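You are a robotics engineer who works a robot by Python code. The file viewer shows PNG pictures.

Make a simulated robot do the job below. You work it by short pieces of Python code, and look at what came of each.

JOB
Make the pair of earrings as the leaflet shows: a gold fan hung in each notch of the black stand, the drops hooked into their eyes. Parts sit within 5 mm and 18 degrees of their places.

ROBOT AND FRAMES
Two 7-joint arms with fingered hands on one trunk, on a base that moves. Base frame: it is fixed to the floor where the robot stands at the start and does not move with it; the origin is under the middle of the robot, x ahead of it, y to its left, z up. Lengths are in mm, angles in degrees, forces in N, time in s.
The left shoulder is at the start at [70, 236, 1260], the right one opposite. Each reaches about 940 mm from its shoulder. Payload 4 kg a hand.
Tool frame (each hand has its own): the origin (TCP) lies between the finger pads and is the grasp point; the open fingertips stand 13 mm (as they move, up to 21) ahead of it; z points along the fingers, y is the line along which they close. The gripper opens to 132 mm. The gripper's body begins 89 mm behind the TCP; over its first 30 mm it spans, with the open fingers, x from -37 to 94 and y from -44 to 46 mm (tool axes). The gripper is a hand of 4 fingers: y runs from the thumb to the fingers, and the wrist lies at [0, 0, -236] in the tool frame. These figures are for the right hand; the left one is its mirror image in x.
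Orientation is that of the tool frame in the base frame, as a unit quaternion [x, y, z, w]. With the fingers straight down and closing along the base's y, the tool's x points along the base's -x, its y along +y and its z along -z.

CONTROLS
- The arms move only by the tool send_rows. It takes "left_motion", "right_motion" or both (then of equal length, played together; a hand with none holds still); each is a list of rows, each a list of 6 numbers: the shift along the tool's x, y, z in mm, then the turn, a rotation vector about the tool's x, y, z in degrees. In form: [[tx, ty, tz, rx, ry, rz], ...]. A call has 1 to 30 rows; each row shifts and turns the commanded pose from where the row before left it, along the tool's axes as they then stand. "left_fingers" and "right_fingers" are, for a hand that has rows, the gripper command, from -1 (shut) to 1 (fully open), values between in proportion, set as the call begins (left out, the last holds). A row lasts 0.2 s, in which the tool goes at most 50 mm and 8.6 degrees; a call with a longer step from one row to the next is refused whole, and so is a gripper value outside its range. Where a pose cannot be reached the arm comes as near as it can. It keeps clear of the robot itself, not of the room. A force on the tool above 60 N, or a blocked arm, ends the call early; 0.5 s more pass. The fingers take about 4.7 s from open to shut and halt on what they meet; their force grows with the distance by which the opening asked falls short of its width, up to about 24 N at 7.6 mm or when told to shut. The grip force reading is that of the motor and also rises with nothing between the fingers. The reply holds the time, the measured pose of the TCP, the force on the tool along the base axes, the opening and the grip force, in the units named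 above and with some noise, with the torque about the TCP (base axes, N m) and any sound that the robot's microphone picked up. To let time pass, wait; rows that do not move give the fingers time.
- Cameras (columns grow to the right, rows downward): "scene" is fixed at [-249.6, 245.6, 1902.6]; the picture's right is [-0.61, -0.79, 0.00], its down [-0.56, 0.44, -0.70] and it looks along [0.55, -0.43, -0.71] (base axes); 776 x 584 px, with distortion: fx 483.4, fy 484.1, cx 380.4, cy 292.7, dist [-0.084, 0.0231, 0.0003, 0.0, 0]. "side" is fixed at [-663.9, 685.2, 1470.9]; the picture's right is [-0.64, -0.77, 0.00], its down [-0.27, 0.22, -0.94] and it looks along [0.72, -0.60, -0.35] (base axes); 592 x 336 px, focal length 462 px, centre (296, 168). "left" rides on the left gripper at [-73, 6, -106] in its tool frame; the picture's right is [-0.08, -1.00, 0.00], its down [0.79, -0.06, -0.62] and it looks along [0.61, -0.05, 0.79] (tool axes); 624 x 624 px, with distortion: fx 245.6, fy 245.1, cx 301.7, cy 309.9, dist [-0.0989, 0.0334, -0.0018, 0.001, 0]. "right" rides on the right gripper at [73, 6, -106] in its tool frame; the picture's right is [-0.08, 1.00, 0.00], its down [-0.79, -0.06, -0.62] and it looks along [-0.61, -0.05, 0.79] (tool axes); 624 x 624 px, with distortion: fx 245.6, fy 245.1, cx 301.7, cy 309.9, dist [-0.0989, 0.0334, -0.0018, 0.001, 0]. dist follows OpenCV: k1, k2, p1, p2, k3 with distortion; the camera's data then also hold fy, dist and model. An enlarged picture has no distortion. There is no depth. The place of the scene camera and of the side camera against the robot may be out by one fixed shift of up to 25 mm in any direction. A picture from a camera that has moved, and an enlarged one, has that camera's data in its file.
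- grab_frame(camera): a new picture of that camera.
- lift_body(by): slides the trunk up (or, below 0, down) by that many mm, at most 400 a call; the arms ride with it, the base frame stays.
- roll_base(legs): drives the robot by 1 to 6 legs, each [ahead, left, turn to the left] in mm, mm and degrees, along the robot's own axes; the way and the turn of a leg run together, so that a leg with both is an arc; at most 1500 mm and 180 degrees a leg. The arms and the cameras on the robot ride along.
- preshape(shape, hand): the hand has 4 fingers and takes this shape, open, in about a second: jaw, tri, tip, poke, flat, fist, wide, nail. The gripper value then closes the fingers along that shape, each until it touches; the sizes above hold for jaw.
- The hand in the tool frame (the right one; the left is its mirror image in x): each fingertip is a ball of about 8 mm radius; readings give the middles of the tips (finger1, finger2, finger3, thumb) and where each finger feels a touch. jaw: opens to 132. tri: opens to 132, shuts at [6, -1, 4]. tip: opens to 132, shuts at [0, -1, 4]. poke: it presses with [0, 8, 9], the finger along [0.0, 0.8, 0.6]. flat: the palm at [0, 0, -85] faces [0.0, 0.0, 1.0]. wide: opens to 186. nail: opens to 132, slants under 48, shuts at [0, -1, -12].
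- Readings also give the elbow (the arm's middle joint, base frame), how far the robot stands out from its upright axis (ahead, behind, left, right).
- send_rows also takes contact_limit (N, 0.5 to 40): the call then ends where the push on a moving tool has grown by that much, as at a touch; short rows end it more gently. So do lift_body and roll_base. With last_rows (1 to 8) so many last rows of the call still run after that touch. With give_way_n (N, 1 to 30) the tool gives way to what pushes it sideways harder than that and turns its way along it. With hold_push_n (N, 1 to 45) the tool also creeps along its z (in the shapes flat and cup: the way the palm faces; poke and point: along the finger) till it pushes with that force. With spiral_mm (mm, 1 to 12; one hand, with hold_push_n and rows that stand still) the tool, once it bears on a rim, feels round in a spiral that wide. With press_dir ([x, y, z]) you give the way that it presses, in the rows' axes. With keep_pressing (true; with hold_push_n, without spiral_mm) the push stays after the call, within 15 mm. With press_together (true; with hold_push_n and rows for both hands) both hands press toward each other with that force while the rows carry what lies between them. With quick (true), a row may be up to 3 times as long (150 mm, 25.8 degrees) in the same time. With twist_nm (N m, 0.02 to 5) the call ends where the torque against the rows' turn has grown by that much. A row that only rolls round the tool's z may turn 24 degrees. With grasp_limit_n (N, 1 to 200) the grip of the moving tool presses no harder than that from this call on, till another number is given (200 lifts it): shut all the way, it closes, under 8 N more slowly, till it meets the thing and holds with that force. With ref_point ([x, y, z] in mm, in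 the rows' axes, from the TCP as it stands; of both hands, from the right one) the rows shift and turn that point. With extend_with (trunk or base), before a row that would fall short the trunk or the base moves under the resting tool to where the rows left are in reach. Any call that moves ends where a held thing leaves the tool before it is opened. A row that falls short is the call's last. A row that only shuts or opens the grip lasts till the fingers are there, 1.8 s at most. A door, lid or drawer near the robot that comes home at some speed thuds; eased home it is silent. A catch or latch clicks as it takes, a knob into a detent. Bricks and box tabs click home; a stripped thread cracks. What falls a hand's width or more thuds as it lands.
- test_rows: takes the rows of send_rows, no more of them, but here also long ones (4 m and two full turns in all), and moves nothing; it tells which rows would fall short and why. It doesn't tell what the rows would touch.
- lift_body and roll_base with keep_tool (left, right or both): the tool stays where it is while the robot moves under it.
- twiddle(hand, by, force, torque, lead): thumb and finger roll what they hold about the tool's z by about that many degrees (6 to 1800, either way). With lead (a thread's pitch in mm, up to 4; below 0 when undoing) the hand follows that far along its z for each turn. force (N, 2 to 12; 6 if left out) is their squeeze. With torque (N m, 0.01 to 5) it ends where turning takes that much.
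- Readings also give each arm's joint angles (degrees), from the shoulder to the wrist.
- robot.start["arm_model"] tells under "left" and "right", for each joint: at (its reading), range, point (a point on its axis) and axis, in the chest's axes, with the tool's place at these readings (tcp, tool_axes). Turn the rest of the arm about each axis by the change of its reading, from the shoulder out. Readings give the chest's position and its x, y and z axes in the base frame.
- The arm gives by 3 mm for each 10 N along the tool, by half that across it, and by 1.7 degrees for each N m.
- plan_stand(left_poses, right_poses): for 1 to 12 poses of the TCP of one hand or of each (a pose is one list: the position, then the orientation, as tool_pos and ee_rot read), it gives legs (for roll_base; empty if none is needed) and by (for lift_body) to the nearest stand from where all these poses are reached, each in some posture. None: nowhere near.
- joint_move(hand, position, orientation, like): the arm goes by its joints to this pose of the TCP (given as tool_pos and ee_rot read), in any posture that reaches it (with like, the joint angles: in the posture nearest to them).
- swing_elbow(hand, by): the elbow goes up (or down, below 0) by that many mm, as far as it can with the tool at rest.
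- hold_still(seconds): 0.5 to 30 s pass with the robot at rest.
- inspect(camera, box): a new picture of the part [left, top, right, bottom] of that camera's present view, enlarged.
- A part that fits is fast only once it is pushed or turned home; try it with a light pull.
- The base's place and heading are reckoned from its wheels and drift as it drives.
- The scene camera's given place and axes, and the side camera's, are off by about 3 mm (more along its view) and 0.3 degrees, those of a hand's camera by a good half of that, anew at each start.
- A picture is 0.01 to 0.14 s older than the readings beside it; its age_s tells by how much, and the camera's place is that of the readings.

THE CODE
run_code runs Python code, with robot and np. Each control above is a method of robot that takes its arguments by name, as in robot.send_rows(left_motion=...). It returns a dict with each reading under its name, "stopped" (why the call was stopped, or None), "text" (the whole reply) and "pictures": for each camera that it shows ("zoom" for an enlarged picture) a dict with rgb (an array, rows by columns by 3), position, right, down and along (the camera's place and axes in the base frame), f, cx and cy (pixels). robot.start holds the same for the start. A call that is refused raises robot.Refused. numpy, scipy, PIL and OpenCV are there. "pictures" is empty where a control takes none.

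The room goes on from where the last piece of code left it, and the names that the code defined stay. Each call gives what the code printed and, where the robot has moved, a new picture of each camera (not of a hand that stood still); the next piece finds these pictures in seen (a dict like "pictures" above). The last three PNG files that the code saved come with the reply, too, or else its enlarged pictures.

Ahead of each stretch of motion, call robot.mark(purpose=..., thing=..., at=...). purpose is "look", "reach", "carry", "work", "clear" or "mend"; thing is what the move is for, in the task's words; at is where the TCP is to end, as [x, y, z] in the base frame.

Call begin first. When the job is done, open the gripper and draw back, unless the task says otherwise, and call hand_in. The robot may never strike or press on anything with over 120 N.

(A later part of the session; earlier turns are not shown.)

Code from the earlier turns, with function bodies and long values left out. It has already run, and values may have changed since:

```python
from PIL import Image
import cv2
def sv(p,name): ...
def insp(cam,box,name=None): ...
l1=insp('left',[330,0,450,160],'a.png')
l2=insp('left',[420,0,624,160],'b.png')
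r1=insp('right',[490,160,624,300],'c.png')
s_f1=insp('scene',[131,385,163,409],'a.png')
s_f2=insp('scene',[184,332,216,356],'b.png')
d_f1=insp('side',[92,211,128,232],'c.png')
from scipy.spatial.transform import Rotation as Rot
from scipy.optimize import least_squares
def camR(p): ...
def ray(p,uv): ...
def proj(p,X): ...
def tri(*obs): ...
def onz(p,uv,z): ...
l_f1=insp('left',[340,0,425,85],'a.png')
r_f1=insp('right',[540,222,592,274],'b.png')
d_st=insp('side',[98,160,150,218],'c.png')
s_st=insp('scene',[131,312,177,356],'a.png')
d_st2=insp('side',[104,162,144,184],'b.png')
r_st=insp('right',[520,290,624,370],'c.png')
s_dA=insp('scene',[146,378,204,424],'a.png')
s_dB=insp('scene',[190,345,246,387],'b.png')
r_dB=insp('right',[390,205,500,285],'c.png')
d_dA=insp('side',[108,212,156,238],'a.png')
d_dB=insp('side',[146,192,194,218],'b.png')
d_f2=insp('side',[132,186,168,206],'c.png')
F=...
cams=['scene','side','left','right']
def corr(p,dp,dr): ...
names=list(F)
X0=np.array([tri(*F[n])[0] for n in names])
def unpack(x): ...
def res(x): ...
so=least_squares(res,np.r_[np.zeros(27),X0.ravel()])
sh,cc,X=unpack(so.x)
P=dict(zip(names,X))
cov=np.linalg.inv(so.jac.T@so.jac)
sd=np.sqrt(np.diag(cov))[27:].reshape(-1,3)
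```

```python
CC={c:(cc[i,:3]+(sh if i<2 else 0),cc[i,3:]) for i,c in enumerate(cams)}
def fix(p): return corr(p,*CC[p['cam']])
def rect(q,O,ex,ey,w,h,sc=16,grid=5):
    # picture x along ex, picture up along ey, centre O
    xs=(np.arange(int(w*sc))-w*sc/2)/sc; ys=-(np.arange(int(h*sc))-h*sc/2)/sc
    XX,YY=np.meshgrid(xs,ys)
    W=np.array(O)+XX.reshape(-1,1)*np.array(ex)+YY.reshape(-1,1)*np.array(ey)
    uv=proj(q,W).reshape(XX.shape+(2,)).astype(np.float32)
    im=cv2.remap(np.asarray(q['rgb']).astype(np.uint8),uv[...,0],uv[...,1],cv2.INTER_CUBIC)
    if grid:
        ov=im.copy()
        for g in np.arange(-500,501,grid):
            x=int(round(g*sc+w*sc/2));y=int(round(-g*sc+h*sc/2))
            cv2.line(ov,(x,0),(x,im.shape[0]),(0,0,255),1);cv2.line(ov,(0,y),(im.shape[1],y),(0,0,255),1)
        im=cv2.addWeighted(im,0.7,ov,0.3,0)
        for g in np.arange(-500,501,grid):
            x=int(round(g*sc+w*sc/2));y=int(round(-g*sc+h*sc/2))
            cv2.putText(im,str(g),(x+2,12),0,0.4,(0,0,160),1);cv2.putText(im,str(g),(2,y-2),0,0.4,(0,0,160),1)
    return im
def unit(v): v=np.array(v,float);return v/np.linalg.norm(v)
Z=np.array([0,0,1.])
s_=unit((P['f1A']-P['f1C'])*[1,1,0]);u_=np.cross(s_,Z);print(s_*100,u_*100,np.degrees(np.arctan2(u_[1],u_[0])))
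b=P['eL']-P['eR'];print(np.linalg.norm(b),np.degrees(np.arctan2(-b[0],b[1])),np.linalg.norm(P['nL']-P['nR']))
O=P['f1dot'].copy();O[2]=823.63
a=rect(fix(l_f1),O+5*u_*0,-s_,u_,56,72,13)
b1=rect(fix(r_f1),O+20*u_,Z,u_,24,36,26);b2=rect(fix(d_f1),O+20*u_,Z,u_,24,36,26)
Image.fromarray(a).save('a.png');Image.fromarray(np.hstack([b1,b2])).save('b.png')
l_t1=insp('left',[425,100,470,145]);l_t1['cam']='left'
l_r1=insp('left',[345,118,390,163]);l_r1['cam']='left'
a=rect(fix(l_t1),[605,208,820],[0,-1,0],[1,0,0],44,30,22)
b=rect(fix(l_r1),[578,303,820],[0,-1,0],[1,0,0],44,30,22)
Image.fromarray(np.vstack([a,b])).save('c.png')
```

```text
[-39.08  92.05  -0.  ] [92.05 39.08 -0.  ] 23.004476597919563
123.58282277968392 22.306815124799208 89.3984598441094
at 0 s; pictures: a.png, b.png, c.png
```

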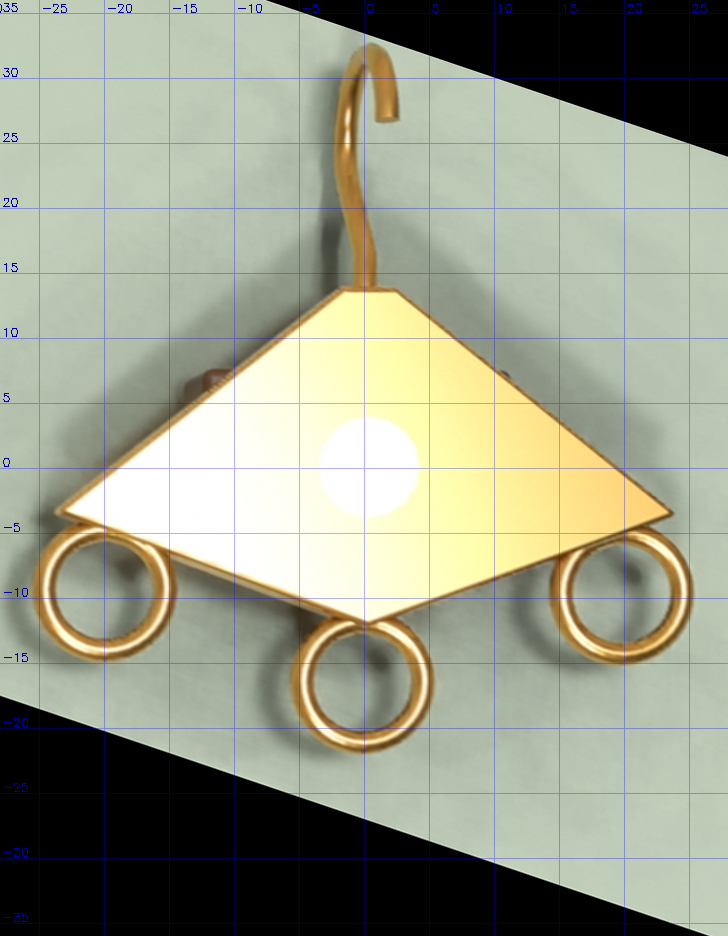

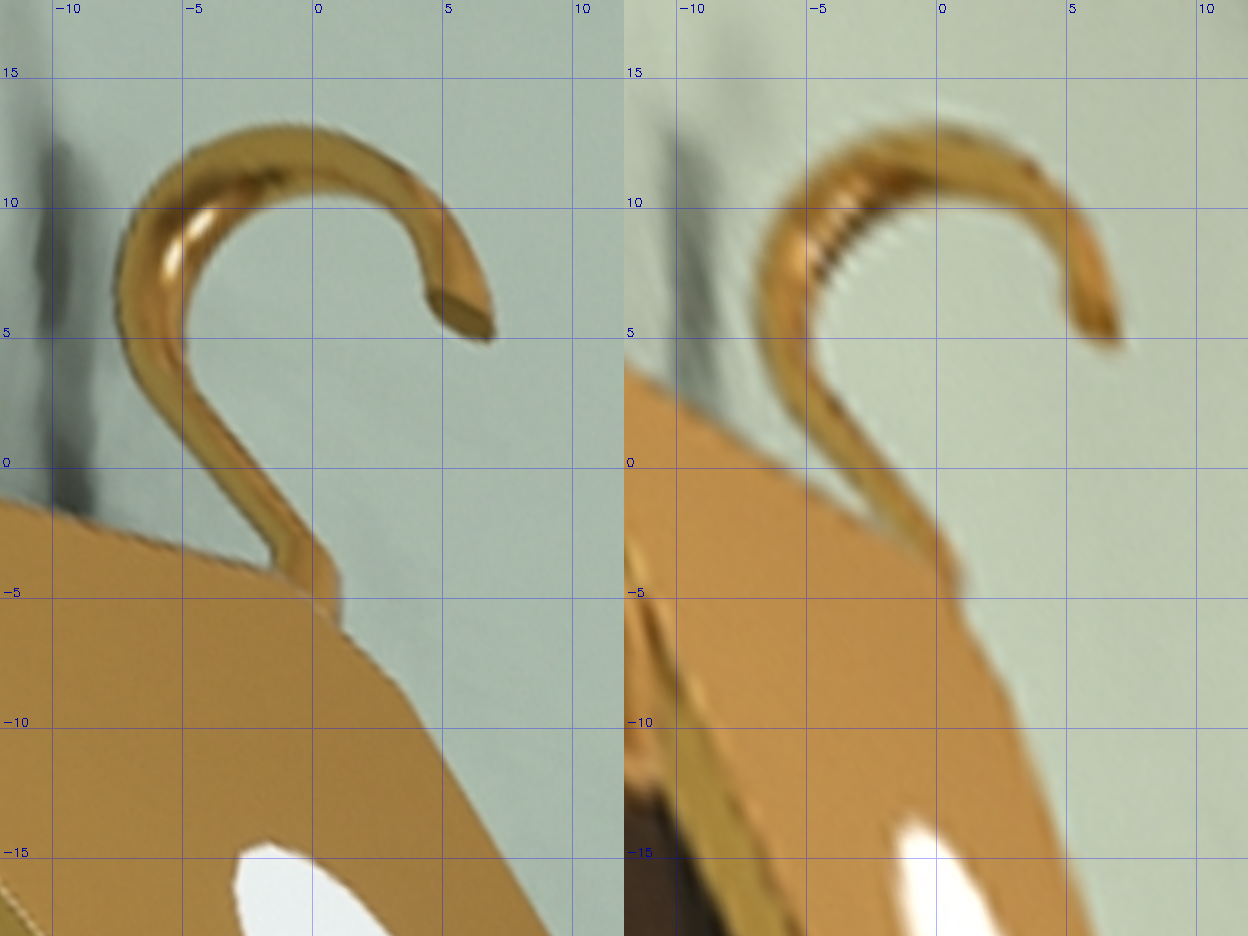

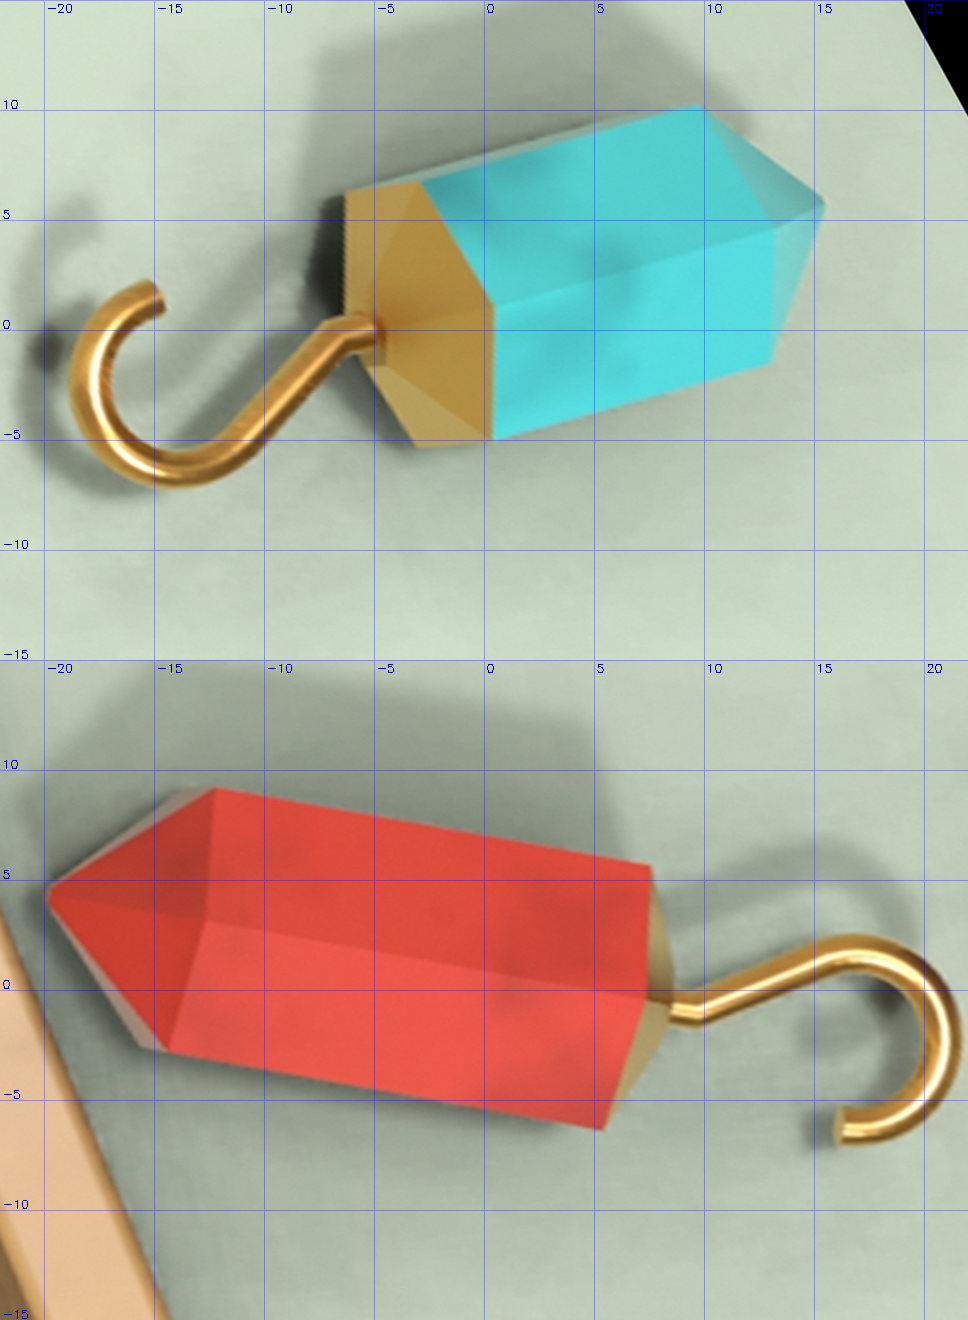

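```python
z1=insp('scene',[103,328,127,352],'a.png')
z2=insp('scene',[92,266,112,282],'b.png')
z3=insp('scene',[150,306,170,324],'c.png')
```

```text
at 0 s; pictures: a.png, b.png, c.png
```

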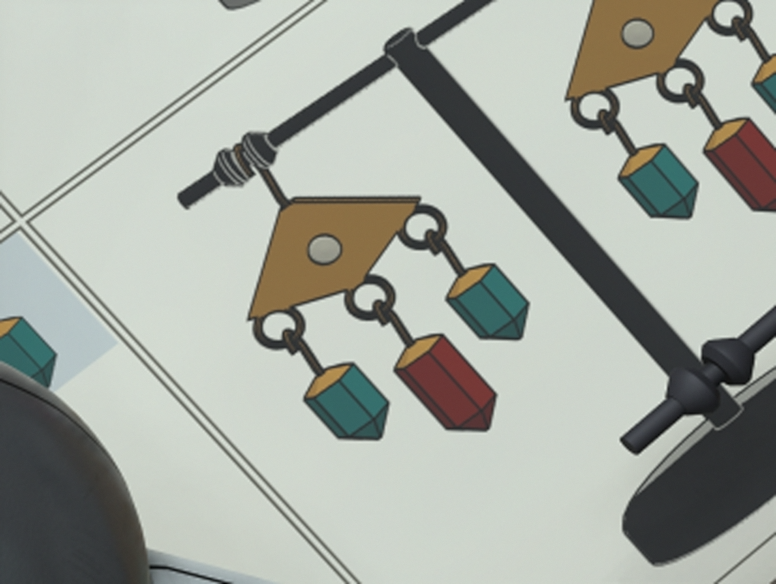

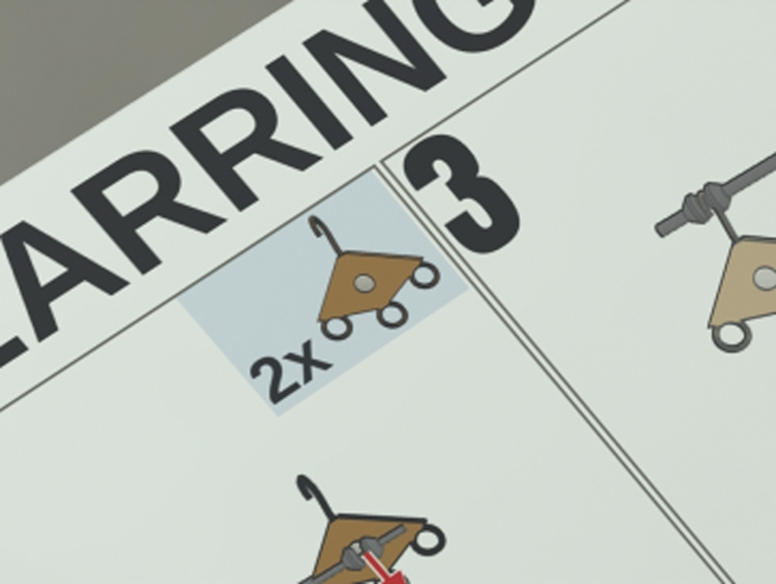

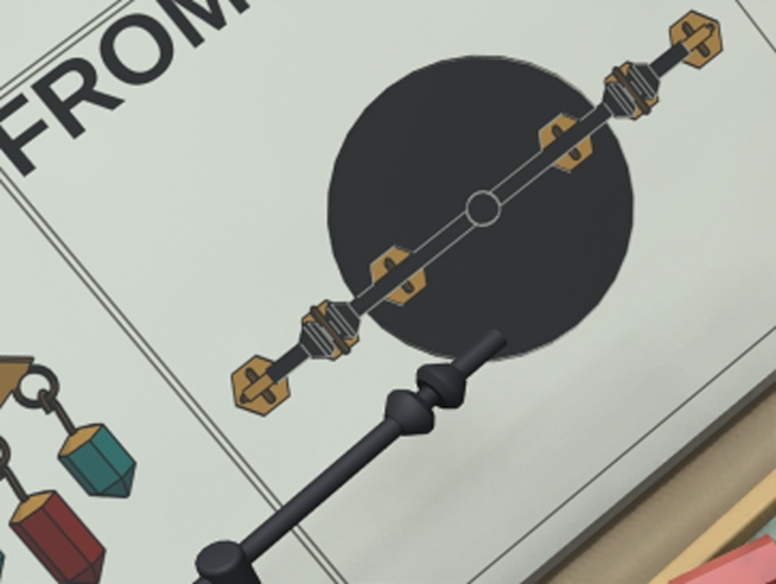

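```python
z1=insp('right',[522,328,562,372],'a.png')
z2=insp('right',[560,305,624,350],'b.png')
z3=insp('right',[525,375,600,470],'c.png')
```

```text
at 0 s; pictures: a.png, b.png, c.png
```

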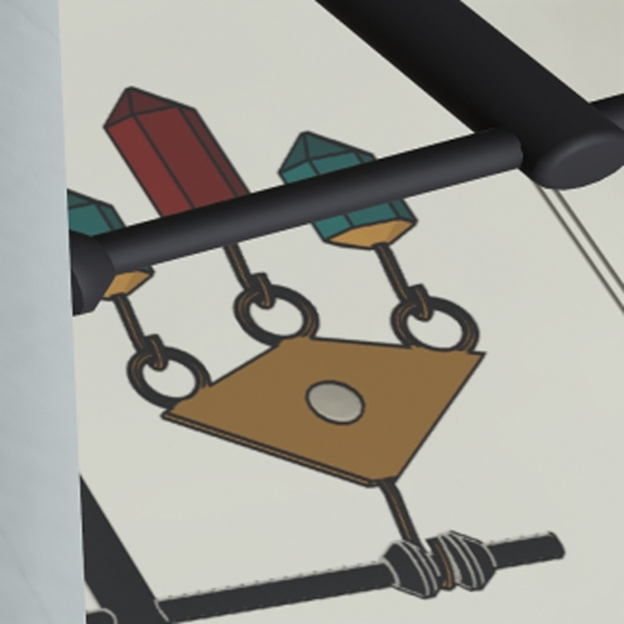

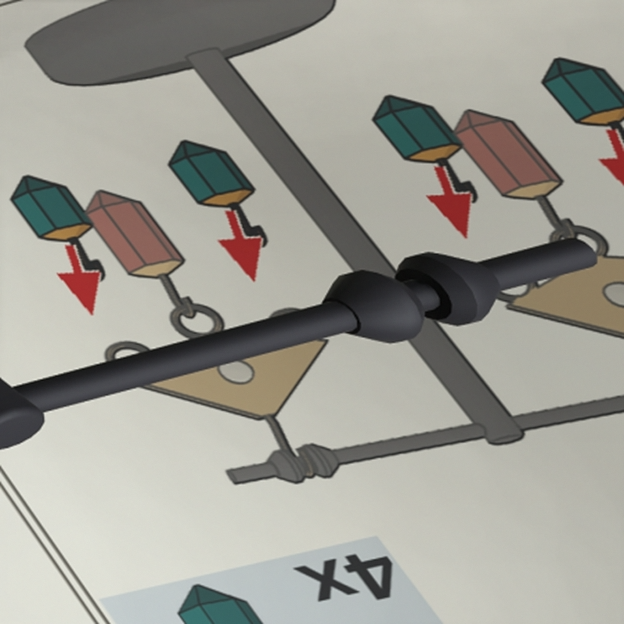

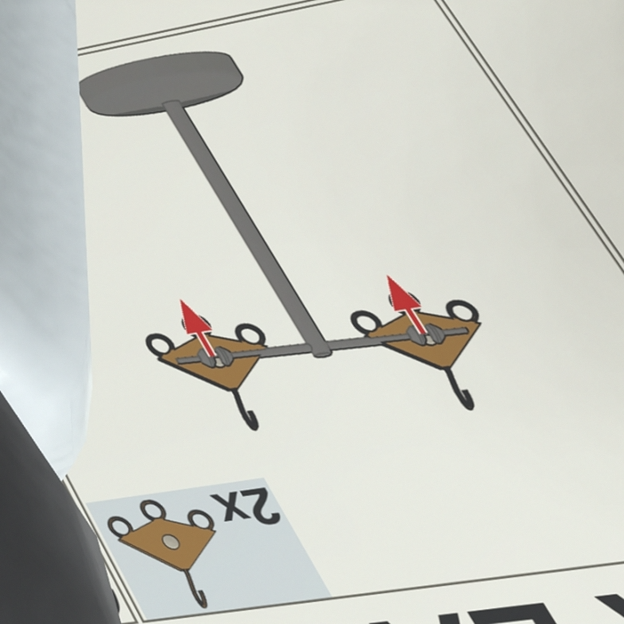

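```python
def ins(cam,box,name=None):
    p=insp(cam,box,name);p['cam']=cam;return p
s_all=ins('scene',[20,220,260,440],'a.png')
d_all=ins('side',[0,105,210,270],'b.png')
d_hand=ins('side',[35,95,135,185],'c.png')
```

```text
at 0 s; pictures: a.png, b.png, c.png
```

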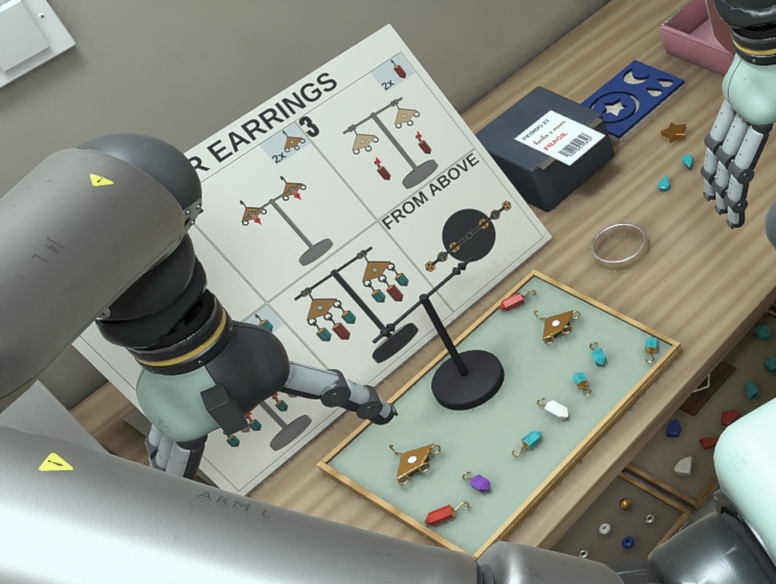

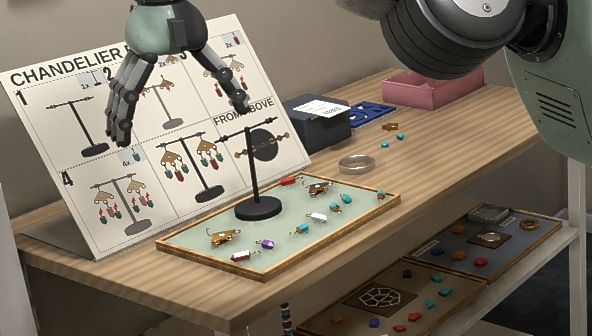

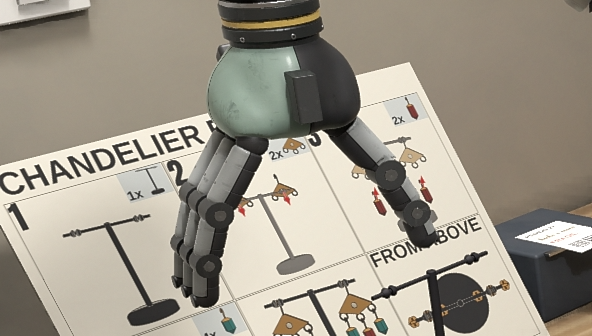

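```python
s_base=ins('scene',[146,350,186,380],'a.png')
r_n=ins('right',[592,316,622,332])
Image.fromarray(rect(fix(r_n),P['nL'],-s_,unit(np.cross(-s_,unit(P['nL']-r_n['position']))),44,24,22,grid=2)).save('b.png')
r_c=ins('right',[385,225,425,265],'c.png')
```

```text
at 0 s; pictures: a.png, b.png, c.png
```

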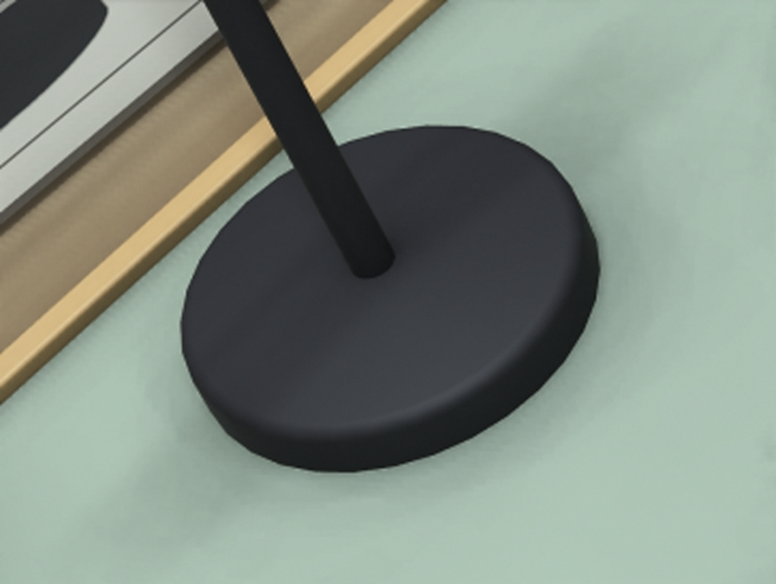

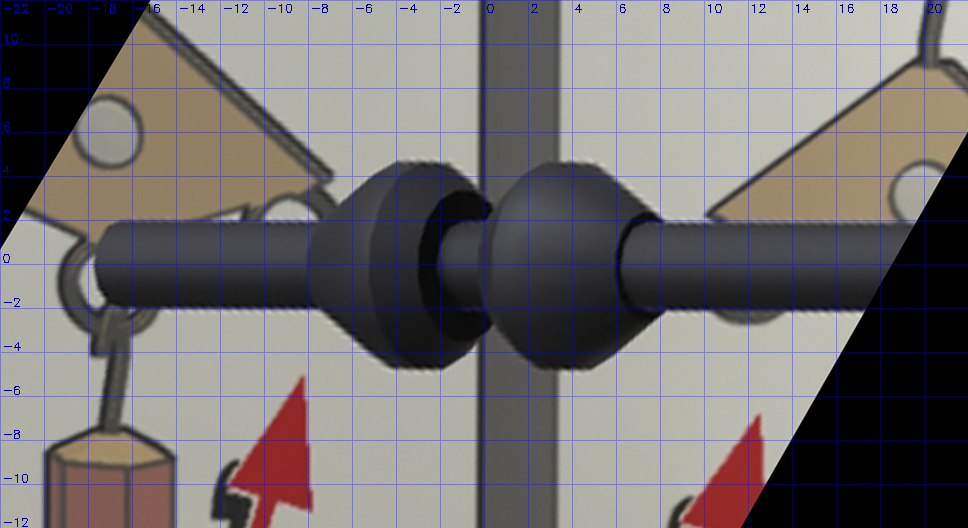

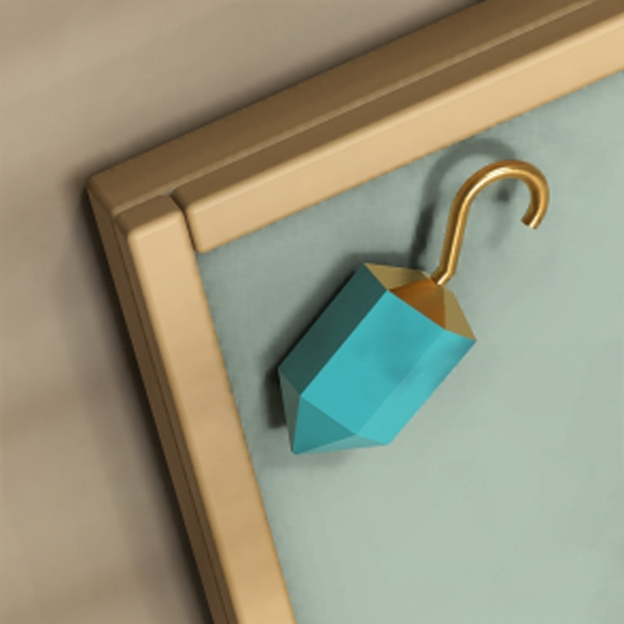

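```python
ang=np.radians(22.5);U=np.array([np.cos(ang),np.sin(ang),0]);S=np.array([-np.sin(ang),np.cos(ang),0])
O0=(P['nL']+P['nR'])/2;O0[2]=0
RS=np.array([U,S,Z]).T
def toS(X): return (np.array(X)-O0)@RS
def frS(x): return np.array(x,float)@RS.T+O0
def T(*obs): 
    X,e=tri(*[(fix(p),uv) for p,uv in obs]);return toS(X),e
L0=dict(robot.start['pictures']['left']);L0['cam']='left'
R0=dict(robot.start['pictures']['right']);R0['cam']='right'
print('leaf BR',T((s_all,(551,237)),(d_all,(311,162)),(R0,(396,345))))
print('leaf TR',T((s_all,(389,24)),(d_all,(235,15))))
print('leaf BL',T((s_all,(240,498)),(d_all,(98,258))))
print('tray FL',T((s_all,(317,466)),(d_all,(156,241))))
print('tray FR',T((s_all,(534,270)),(d_all,(301,172))))
print('tray NR',T((s_all,(681,345)),(d_all,(401,200)),(r_c,(115,216))))
print('tray NL',T((d_all,(265,276)),(L0,(356,194))))
print('foot top',T((s_base,(372,261)),(d_st,(308,257))))
o,d=ray(fix(s_base),(372,261));t=(O0[:2]-o[:2])@d[:2]/(d[:2]@d[:2]);print(toS(o+t*d))
X,_=tri((fix(s_all),(681,345)),(fix(d_all),(401,200)),(fix(r_c),(115,216)))
o,d=ray(fix(r_c),(86,184));t=(X[:2]-o[:2])@d[:2]/(d[:2]@d[:2]);print('tray bottom',toS(o+t*d))
print('table corner',T((d_all,(226,322)),(L0,(300,231))))
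print('inner corner floor',T((s_f2,(252,22)),(d_f2,(262,81))),'inner top',T((s_f2,(247,11)),(d_f2,(261,66))))
Image.fromarray(rect(fix(s_all),frS([-50,0,820]),-S,U,380,280,3.2,grid=20)).save('a.png')
```

```text
leaf BR (array([  81.05, -200.42,  809.86]), array([0.27, 1.13, 1.22]))
leaf TR (array([ 233.28, -208.29, 1063.87]), array([0.65, 0.65]))
leaf BL (array([ 98.56, 210.42, 807.5 ]), array([1.4, 1.4]))
tray FL (array([ 50.74, 149.99, 819.11]), array([0.24, 0.24]))
tray FR (array([  55.45, -149.18,  815.59]), array([0.02, 0.02]))
tray NR (array([-161.25, -150.12,  808.65]), array([1.9 , 2.01, 1.4 ]))
tray NL (array([-163.63,  145.97,  812.96]), array([0.45, 0.45]))
foot top (array([  0.75,   0.29, 830.36]), array([0.53, 0.53]))
[  0.05   0.12 830.53]
tray bottom [-161.49 -149.35  800.75]
table corner (array([-192.77,  239.17,  800.57]), array([2.1, 2.1]))
inner corner floor (array([  48.05, -141.92,  815.54]), array([0.05, 0.05])) inner top (array([  47.68, -141.74,  819.3 ]), array([0.12, 0.12]))
at 0 s; pictures: a.png
```

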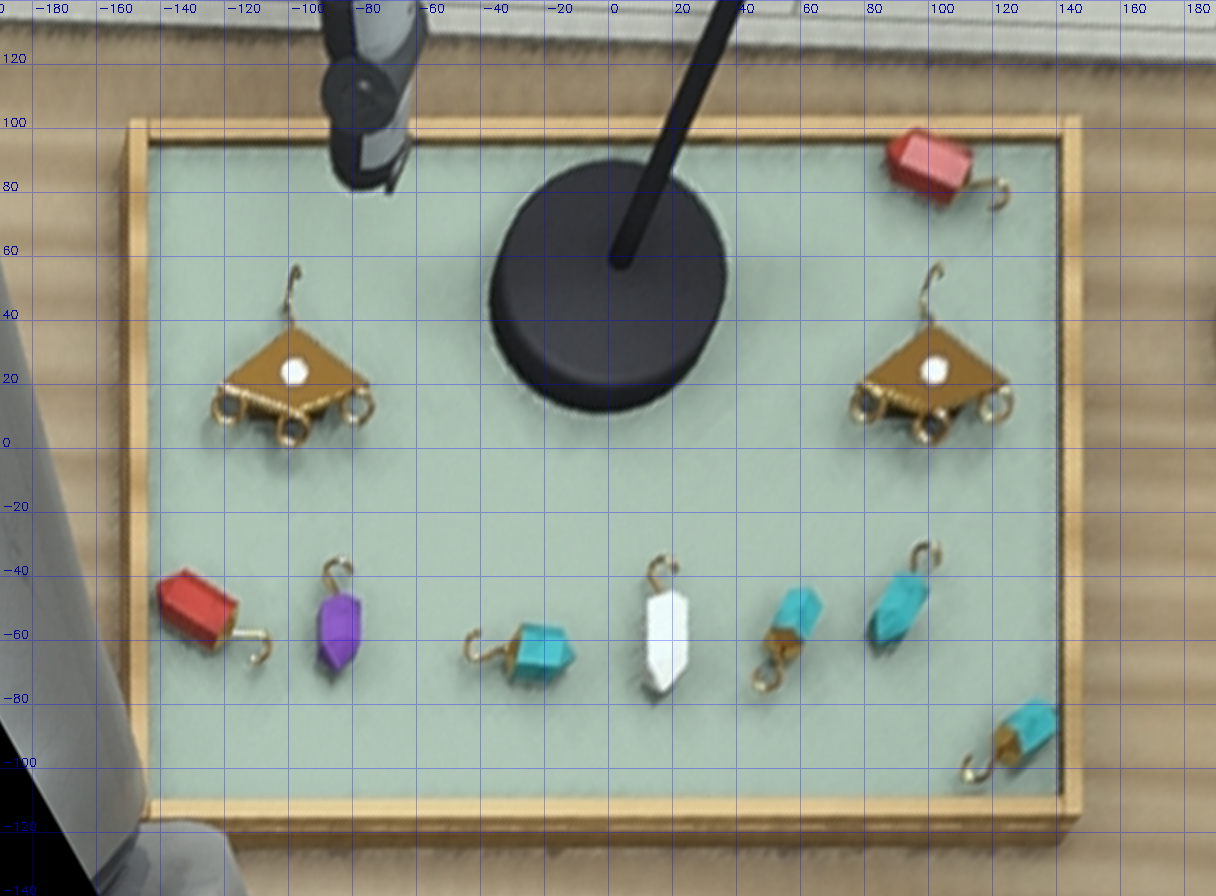

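```python
import time
# keep start views of each drop, before the arms hide them
V0={}
def zoom_at(cam,X,half,base=None,name=None):
    q=base
    uv=proj(q,X)[0]
    dist=np.linalg.norm(np.array(X)-q['position'])
    e1=unit(np.cross(X-q['position'],q['down']));e2=unit(np.cross(X-q['position'],e1))
    pts=proj(q,[X+half*(np.cos(t)*e1+np.sin(t)*e2) for t in np.linspace(0,6.28,16)])
    H,W=np.asarray(base['rgb']).shape[:2]
    box=[max(0,int(pts[:,0].min())),max(0,int(pts[:,1].min())),min(W,int(pts[:,0].max())+1),min(H,int(pts[:,1].max())+1)]
    return ins(cam,box,name)
B0={c:dict(robot.start['pictures'][c],cam=c) for c in cams}
g={'r1':(-104,124),'t1':(-114,27),'t2':(-110,-56),'t3':(-96,-92),'t4':(-143,-125),'r2':(35,-105)}
for n,(u,s) in g.items():
    V0[n]=[]
    for c in cams:
        if (n,c) in [('r2','left'),('r2','right'),('t2','right'),('t3','right')]: continue
        V0[n].append(zoom_at(c,frS([u,s,820]),24,fix(B0[c])))
robot.mark(purpose='reach',thing='gold fans',at=[649,305,828])
r=robot.preshape(shape='tip',hand='left')
r=robot.preshape(shape='tip',hand='right')
print(r['text']);last=r
d_hand=ins('side',[25,95,135,185],'a.png')
s_hand=ins('scene',[235,225,325,315],'b.png')
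```

```text
time: 1.8
left_tool_pos: [514.3, 373.8, 1062.6]
left_ee_rot: [-0.001, 1.0, -0.001, -0.001]
left_ft_force: [0.1, -0.3, 0.5]
left_torque: [0.01, 0.0, -0.02]
left_grip_width: 131.8
left_gripper_force: 0.0
left_shape: tip
left_fingertips: [[-22.1, 102.0, -11.5], [0.1, 74.3, 4.6], [22.9, 102.0, -11.2], [0.5, -76.5, 4.8]]
left_joint angles: [-33.5, 138.0, 24.7, 104.5, -60.5, 32.2, -132.3]
left_elbow: [238.6, 458.6, 1467.1]
right_tool_pos: [549.2, -107.4, 1067.0]
right_ee_rot: [0.0, 1.0, 0.0, -0.001]
right_ft_force: [-0.2, 0.3, -0.2]
right_torque: [-0.02, -0.02, 0.02]
right_grip_width: 131.9
right_gripper_force: 0.1
right_shape: tip
right_fingertips: [[22.5, 99.5, -10.0], [0.0, 74.0, 4.9], [-22.8, 99.8, -9.3], [-0.1, -75.5, 3.7]]
right_joint angles: [115.1, 22.3, -105.3, 92.3, -83.8, 22.8, 68.1]
right_elbow: [376.1, -342.5, 1389.3]
trunk travel left (down, up): [-739.0, 201.0]
robot x, y, heading: [2.0, -0.1, -0.1]
stands out: [615.0, 288.0, 543.0, 412.0]
chest position: [4.9, 0.6, 1258.9]
chest axes: [[1.0, 0.0, -0.0037], [0.0, 1.0, -0.0009], [0.0037, 0.0009, 1.0]]
at 2 s; pictures: scene, side, a.png, b.png
```

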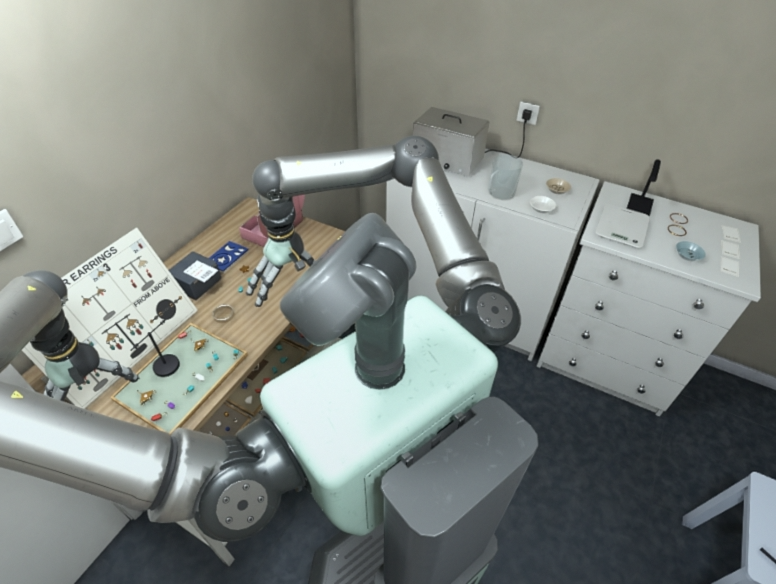

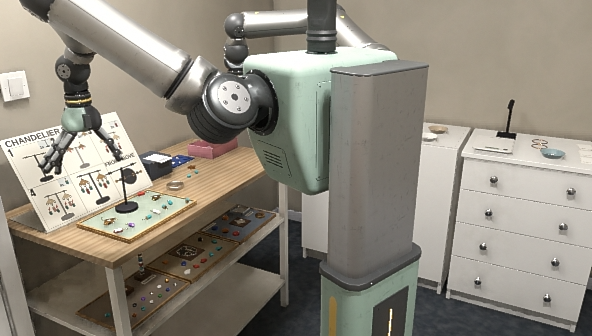

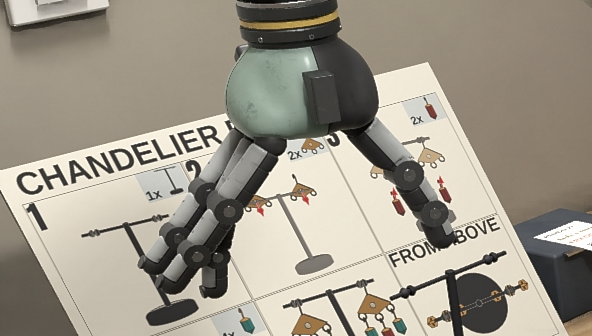

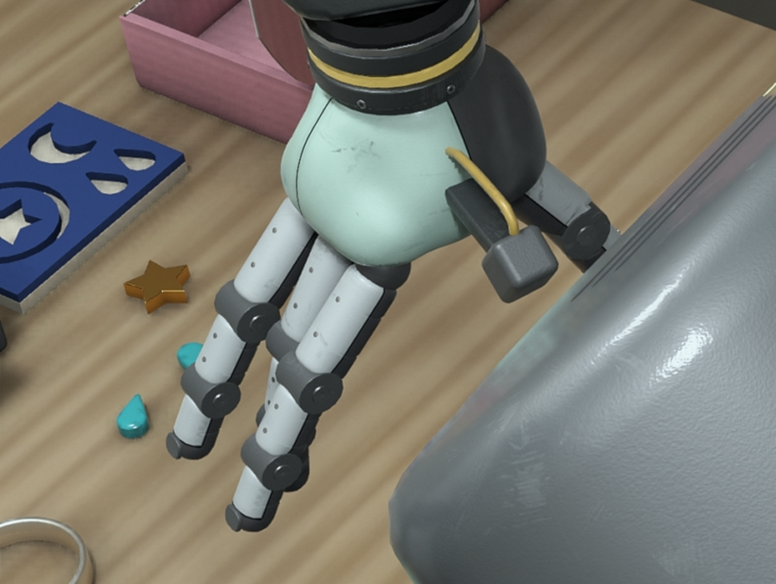

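```python
def pose(r,h): return np.array(r[h+'_tool_pos'],float),Rot.from_quat(r[h+'_ee_rot']).as_matrix()
print(repr(last['left_tool_pos']),[float(x) for x in last['left_ee_rot']])
p,R=pose(last,'left')
dh=ins('side',[35,100,130,182])
a=rect(fix(dh),p+R@[32,0,-50],-R[:,1],-R[:,2],230,200,3,grid=20)
b=rect(fix(dh),p+R@[10,0,-50],-R[:,1],-R[:,2],230,200,3,grid=20)
Image.fromarray(np.hstack([a,b])).save('a.png')
# ---- part models. drop frame: x=a (towards hook), y=h (towards hook tip), z=d ; origin hook centre
def drop_wire(R_=4.0,b=8.4,base=9.5,a1=208):
    t=np.radians(np.linspace(0,a1,18));W=np.c_[R_*np.sin(t),R_*np.cos(t),0*t]
    e=np.array([-b,0,0]);return np.vstack([W,[W[-1]+(e-W[-1])*k for k in np.linspace(0.15,1,7)],[[-base,0,0]]])
def drop_body(kind):
    L=13 if kind=='t' else 20
    t=np.radians(np.arange(6)*60);hx=np.c_[0*t,7*np.sin(t),7*np.cos(t)]
    return np.vstack([hx+[-11.5,0,0],hx+[-11.5-L,0,0],hx*0.05+[-17.5-L,0,0],hx*0.15+[-9.5,0,0]])
def fan_wire():
    t=np.radians(np.linspace(0,215,20));W=np.c_[25.8+6*np.sin(t),0*t,6*np.cos(t)]
    e=np.array([16,0,0]);return np.vstack([W,[W[-1]+(e-W[-1])*k for k in np.linspace(0.15,1,7)],[[13.6,0,0]]])
RINGS={'A':np.array([-9.6,20,0]),'B':np.array([-16.5,0,0]),'C':np.array([-9.6,-20,0])}
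def ring(k,n=33):
    t=np.linspace(0,2*np.pi,n);return RINGS[k]+np.c_[4.6*np.cos(t),4.6*np.sin(t),0*t]
PLATE=np.array([[13.6,2.1,0],[-3.6,23.5,0],[-12.2,0,0],[-3.6,-23.5,0],[13.6,-2.1,0],[13.6,2.1,0]])
def drop_lines(kind):
    B=drop_body(kind);Ls=[drop_wire(),B[[0,1,2,3,4,5,0]],B[[6,7,8,9,10,11,6]]]
    return Ls+[B[[18+i,i,6+i,12+i]] for i in range(6)]
def fan_lines():
    t=np.linspace(0,2*np.pi,25)
    return [fan_wire(),PLATE+[0,0,1.3],np.c_[3.8*np.cos(t),3.8*np.sin(t),0*t+1.5]]+[ring(k) for k in 'ABC']
def overlay(q,lines,crop=None,size=450,col=(255,0,255)):
    im=np.asarray(q['rgb']).astype(np.uint8)
    uvs=[proj(q,L) for L in lines]
    al=np.vstack(uvs) if crop is None else proj(q,crop)
    c=(al.min(0)+al.max(0))/2;w=(al.max(0)-al.min(0)).max()*1.15;k=size/w
    M=np.array([[k,0,size/2-k*c[0]],[0,k,size/2-k*c[1]]])
    o=cv2.warpAffine(im,M,(size,size),flags=cv2.INTER_CUBIC)
    for uv in uvs:
        cv2.polylines(o,[np.round(((uv-c)*k+size/2)*16).astype(np.int32)],False,col,1,cv2.LINE_AA,4)
    return o
def tf(pR,L): return np.asarray(L)@pR[1].T+pR[0]
def mosaic(ims,name,n=3):
    while len(ims)%n: ims=ims+[np.zeros_like(ims[0])]
    Image.fromarray(np.vstack([np.hstack(ims[i:i+n]) for i in range(0,len(ims),n)])).save(name)
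def flat_pose(u,s,th,z=820.):
    th=np.radians(th);a=RS@[np.cos(th),np.sin(th),0];return frS([u,s,z]),np.array([a,np.cross(a,Z),-Z]).T
from scipy.ndimage import map_coordinates
def edge_samples(q,pR,wires,hulls,rw=0.85):
    # model points on the silhouette (part frame) and their picture normals
    cam=(np.array(q['position'])-pR[0])@pR[1];pts=[];nrm=[]
    for W in wires:
        t=np.gradient(W,axis=0);n=np.cross(t,W-cam);n/=np.linalg.norm(n,axis=1)[:,None]+1e-9
        for sg in (1,-1): pts.append(W+sg*rw*n);nrm.append(sg*n)
    for B in hulls:
        uv=proj(q,tf(pR,B)).astype(np.float32);idx=cv2.convexHull(uv,returnPoints=False)[:,0]
        for i,j in zip(idx,np.roll(idx,1)):
            L=np.linalg.norm(B[i]-B[j]);m=int(L/1.0)
            if m<2: continue
            W=B[i]+(B[j]-B[i])*((np.arange(m)+.5)/m)[:,None];n=unit(np.cross(B[j]-B[i],B[i]-cam))
            if n@(B[i]-B.mean(0))<0:n=-n
            pts.append(W);nrm.append(np.tile(n,(m,1)))
    return np.vstack(pts),np.vstack(nrm)
def lab(q):
    if '_lab' not in q:
        L=cv2.cvtColor(np.asarray(q['rgb']).astype(np.uint8),cv2.COLOR_RGB2LAB).astype(np.float32)*np.array([0.35,1,1],np.float32)
        q['_lab']=cv2.GaussianBlur(L,(0,0),0.8)
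    return q['_lab']
def edge_fit(qs,pR,wires,hulls,sig=(5,5,5,10,10,10),ranges=(1.5,1.2,0.8,0.6,0.5,0.4),vis=None,rw=0.85):
    # sig: prior sigmas along / about the part's own axes
    x=np.zeros(6);p0,R0=pR
    mk=lambda x:(p0+R0@x[:3],R0@Rot.from_rotvec(np.radians(x[3:])).as_matrix())
    for rg in ranges:
        cur=mk(x);obs=[]
        for q in qs:
            pts,n=edge_samples(q,cur,wires,hulls,rw)
            uv=proj(q,tf(cur,pts));dn=proj(q,tf(cur,pts+n))-uv
            cam=(np.array(q['position'])-cur[0])@cur[1];tg=np.cross(n,pts-cam);tg/=np.linalg.norm(tg,axis=1)[:,None]
            dt=proj(q,tf(cur,pts+tg))-uv
            ts=np.linspace(-rg,rg,31);I=lab(q)
            smp=lambda o:np.stack([map_coordinates(I[...,c],[uv[:,1,None]+dn[:,1,None]*(ts+o),uv[:,0,None]+dn[:,0,None]*(ts+o)],order=1,mode='nearest') for c in range(3)],-1)
            gm=np.linalg.norm(smp(.15)-smp(-.15),axis=-1)
            k=np.argmax(gm*np.exp(-0.5*(ts/rg)**2),1);st=gm[np.arange(len(k)),k]
            ok=(st>5)&(k>0)&(k<30)&(uv[:,0]>2)&(uv[:,1]>2)&(uv[:,0]<I.shape[1]-3)&(uv[:,1]<I.shape[0]-3)
            if vis is not None: ok&=vis(q,tf(cur,pts))
            m=np.c_[-dt[:,1],dt[:,0]];m/=np.sum(m*dn,1)[:,None]
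            obs.append((q,pts[ok],(uv+dn*ts[k][:,None])[ok],m[ok]))
        def rs(x):
            c=mk(x);r=np.concatenate([np.sum((proj(q,tf(c,p))-t)*m,1)/0.15 for q,p,t,m in obs if len(p)])
            return np.r_[np.sign(r)*np.sqrt(np.log1p(r*r)),x/np.array(sig)*2]
        s=least_squares(rs,x);x=s.x
    c=mk(x)
    info=[(q.get('cam'),len(p),round(float(np.median(np.abs(np.sum((proj(q,tf(c,p))-t)*m,1)))),2) if len(p) else None) for q,p,t,m in obs]
    return c,x,info
def from2(tip,hk,kind):
    L=30.5 if kind=='t' else 37.5
    tip=toS(tip);hk=toS(hk);v=hk-tip;th=np.degrees(np.arctan2(v[1],v[0])+np.arctan2(4,L))
    t=np.radians(th);c=hk[:2]-4*np.array([np.sin(t),-np.cos(t)]);print(np.linalg.norm(v[:2]),np.hypot(L,4));return flat_pose(c[0],c[1],th)
oz=lambda p,uv:onz(fix(p),uv,820)
D={'r1':from2(P['r1tip'],P['r1hk'],'r'),'t1':from2(P['t1tip'],P['t1hk'],'t'),'t2':from2(oz(l2,(386,246)),P['t2hk'],'t'),
   't3':from2(oz(l2,(441,285)),P['t3hk'],'t'),'t4':from2(oz(r_c,(294,453)),P['t4hk'],'t'),'r2':from2(oz(s_f2,(54,201)),oz(s_f2,(248,125)),'r')}
ims=[]
for n in D:
    qs=[fix(p) for p in V0[n]]
    D[n],x,info=edge_fit(qs,D[n],[drop_wire()],[drop_body(n[0])],sig=(3,3,.5,5,2,10))
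    a=D[n][1][:,0]@RS
    print(n,toS(D[n][0]),np.degrees(np.arctan2(a[1],a[0])).round(1),x,info)
    ims+=[overlay(q,[tf(D[n],L) for L in drop_lines(n[0])],size=330) for q in (qs[0],qs[-1])]
mosaic(ims,'b.png',4)
```

```text
[514.3, 373.8, 1062.6] [-0.001, 1.0, -0.001, -0.001]
37.56164266702227 37.71272994626615
30.694786848656438 30.76117683054405
31.17401866424364 30.76117683054405
30.66502773476105 30.76117683054405
31.263070312006278 30.76117683054405
37.89163958416835 37.71272994626615
r1 [-112.61  109.59  820.1 ] -122.8 [-0.09 -0.31 -0.1   0.43 -0.02 -0.16] [('scene', 115, 0.05), ('side', 130, 0.05), ('left', 127, 0.03), ('right', 129, 0.08)]
t1 [-112.09   40.24  820.17] 82.8 [ 0.16  0.27 -0.17  0.71 -0.02  0.51] [('scene', 105, 0.03), ('side', 118, 0.05), ('left', 118, 0.08), ('right', 122, 0.05)]
t2 [-121.72  -49.77  820.28] 154.0 [-0.48  0.02 -0.28  0.7   0.34 -0.95] [('scene', 115, 0.03), ('side', 107, 0.05), ('left', 100, 0.05)]
t3 [-84.99 -99.34 820.28] -29.3 [-0.17  0.03 -0.28  0.04 -0.16 -0.28] [('scene', 110, 0.03), ('side', 89, 0.03), ('left', 116, 0.05)]
t4 [-150.21 -115.27  820.24] 125.9 [-0.33  0.14 -0.24  0.32 -0.07  0.77] [('scene', 119, 0.05), ('side', 102, 0.05), ('left', 114, 0.06), ('right', 104, 0.07)]
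r2 [  28.39 -120.51  820.57] -112.9 [-0.5   0.69 -0.57  0.66 -0.73 -0.92] [('scene', 115, 0.03), ('side', 130, 0.06)]
at 2 s; pictures: a.png, b.png
```

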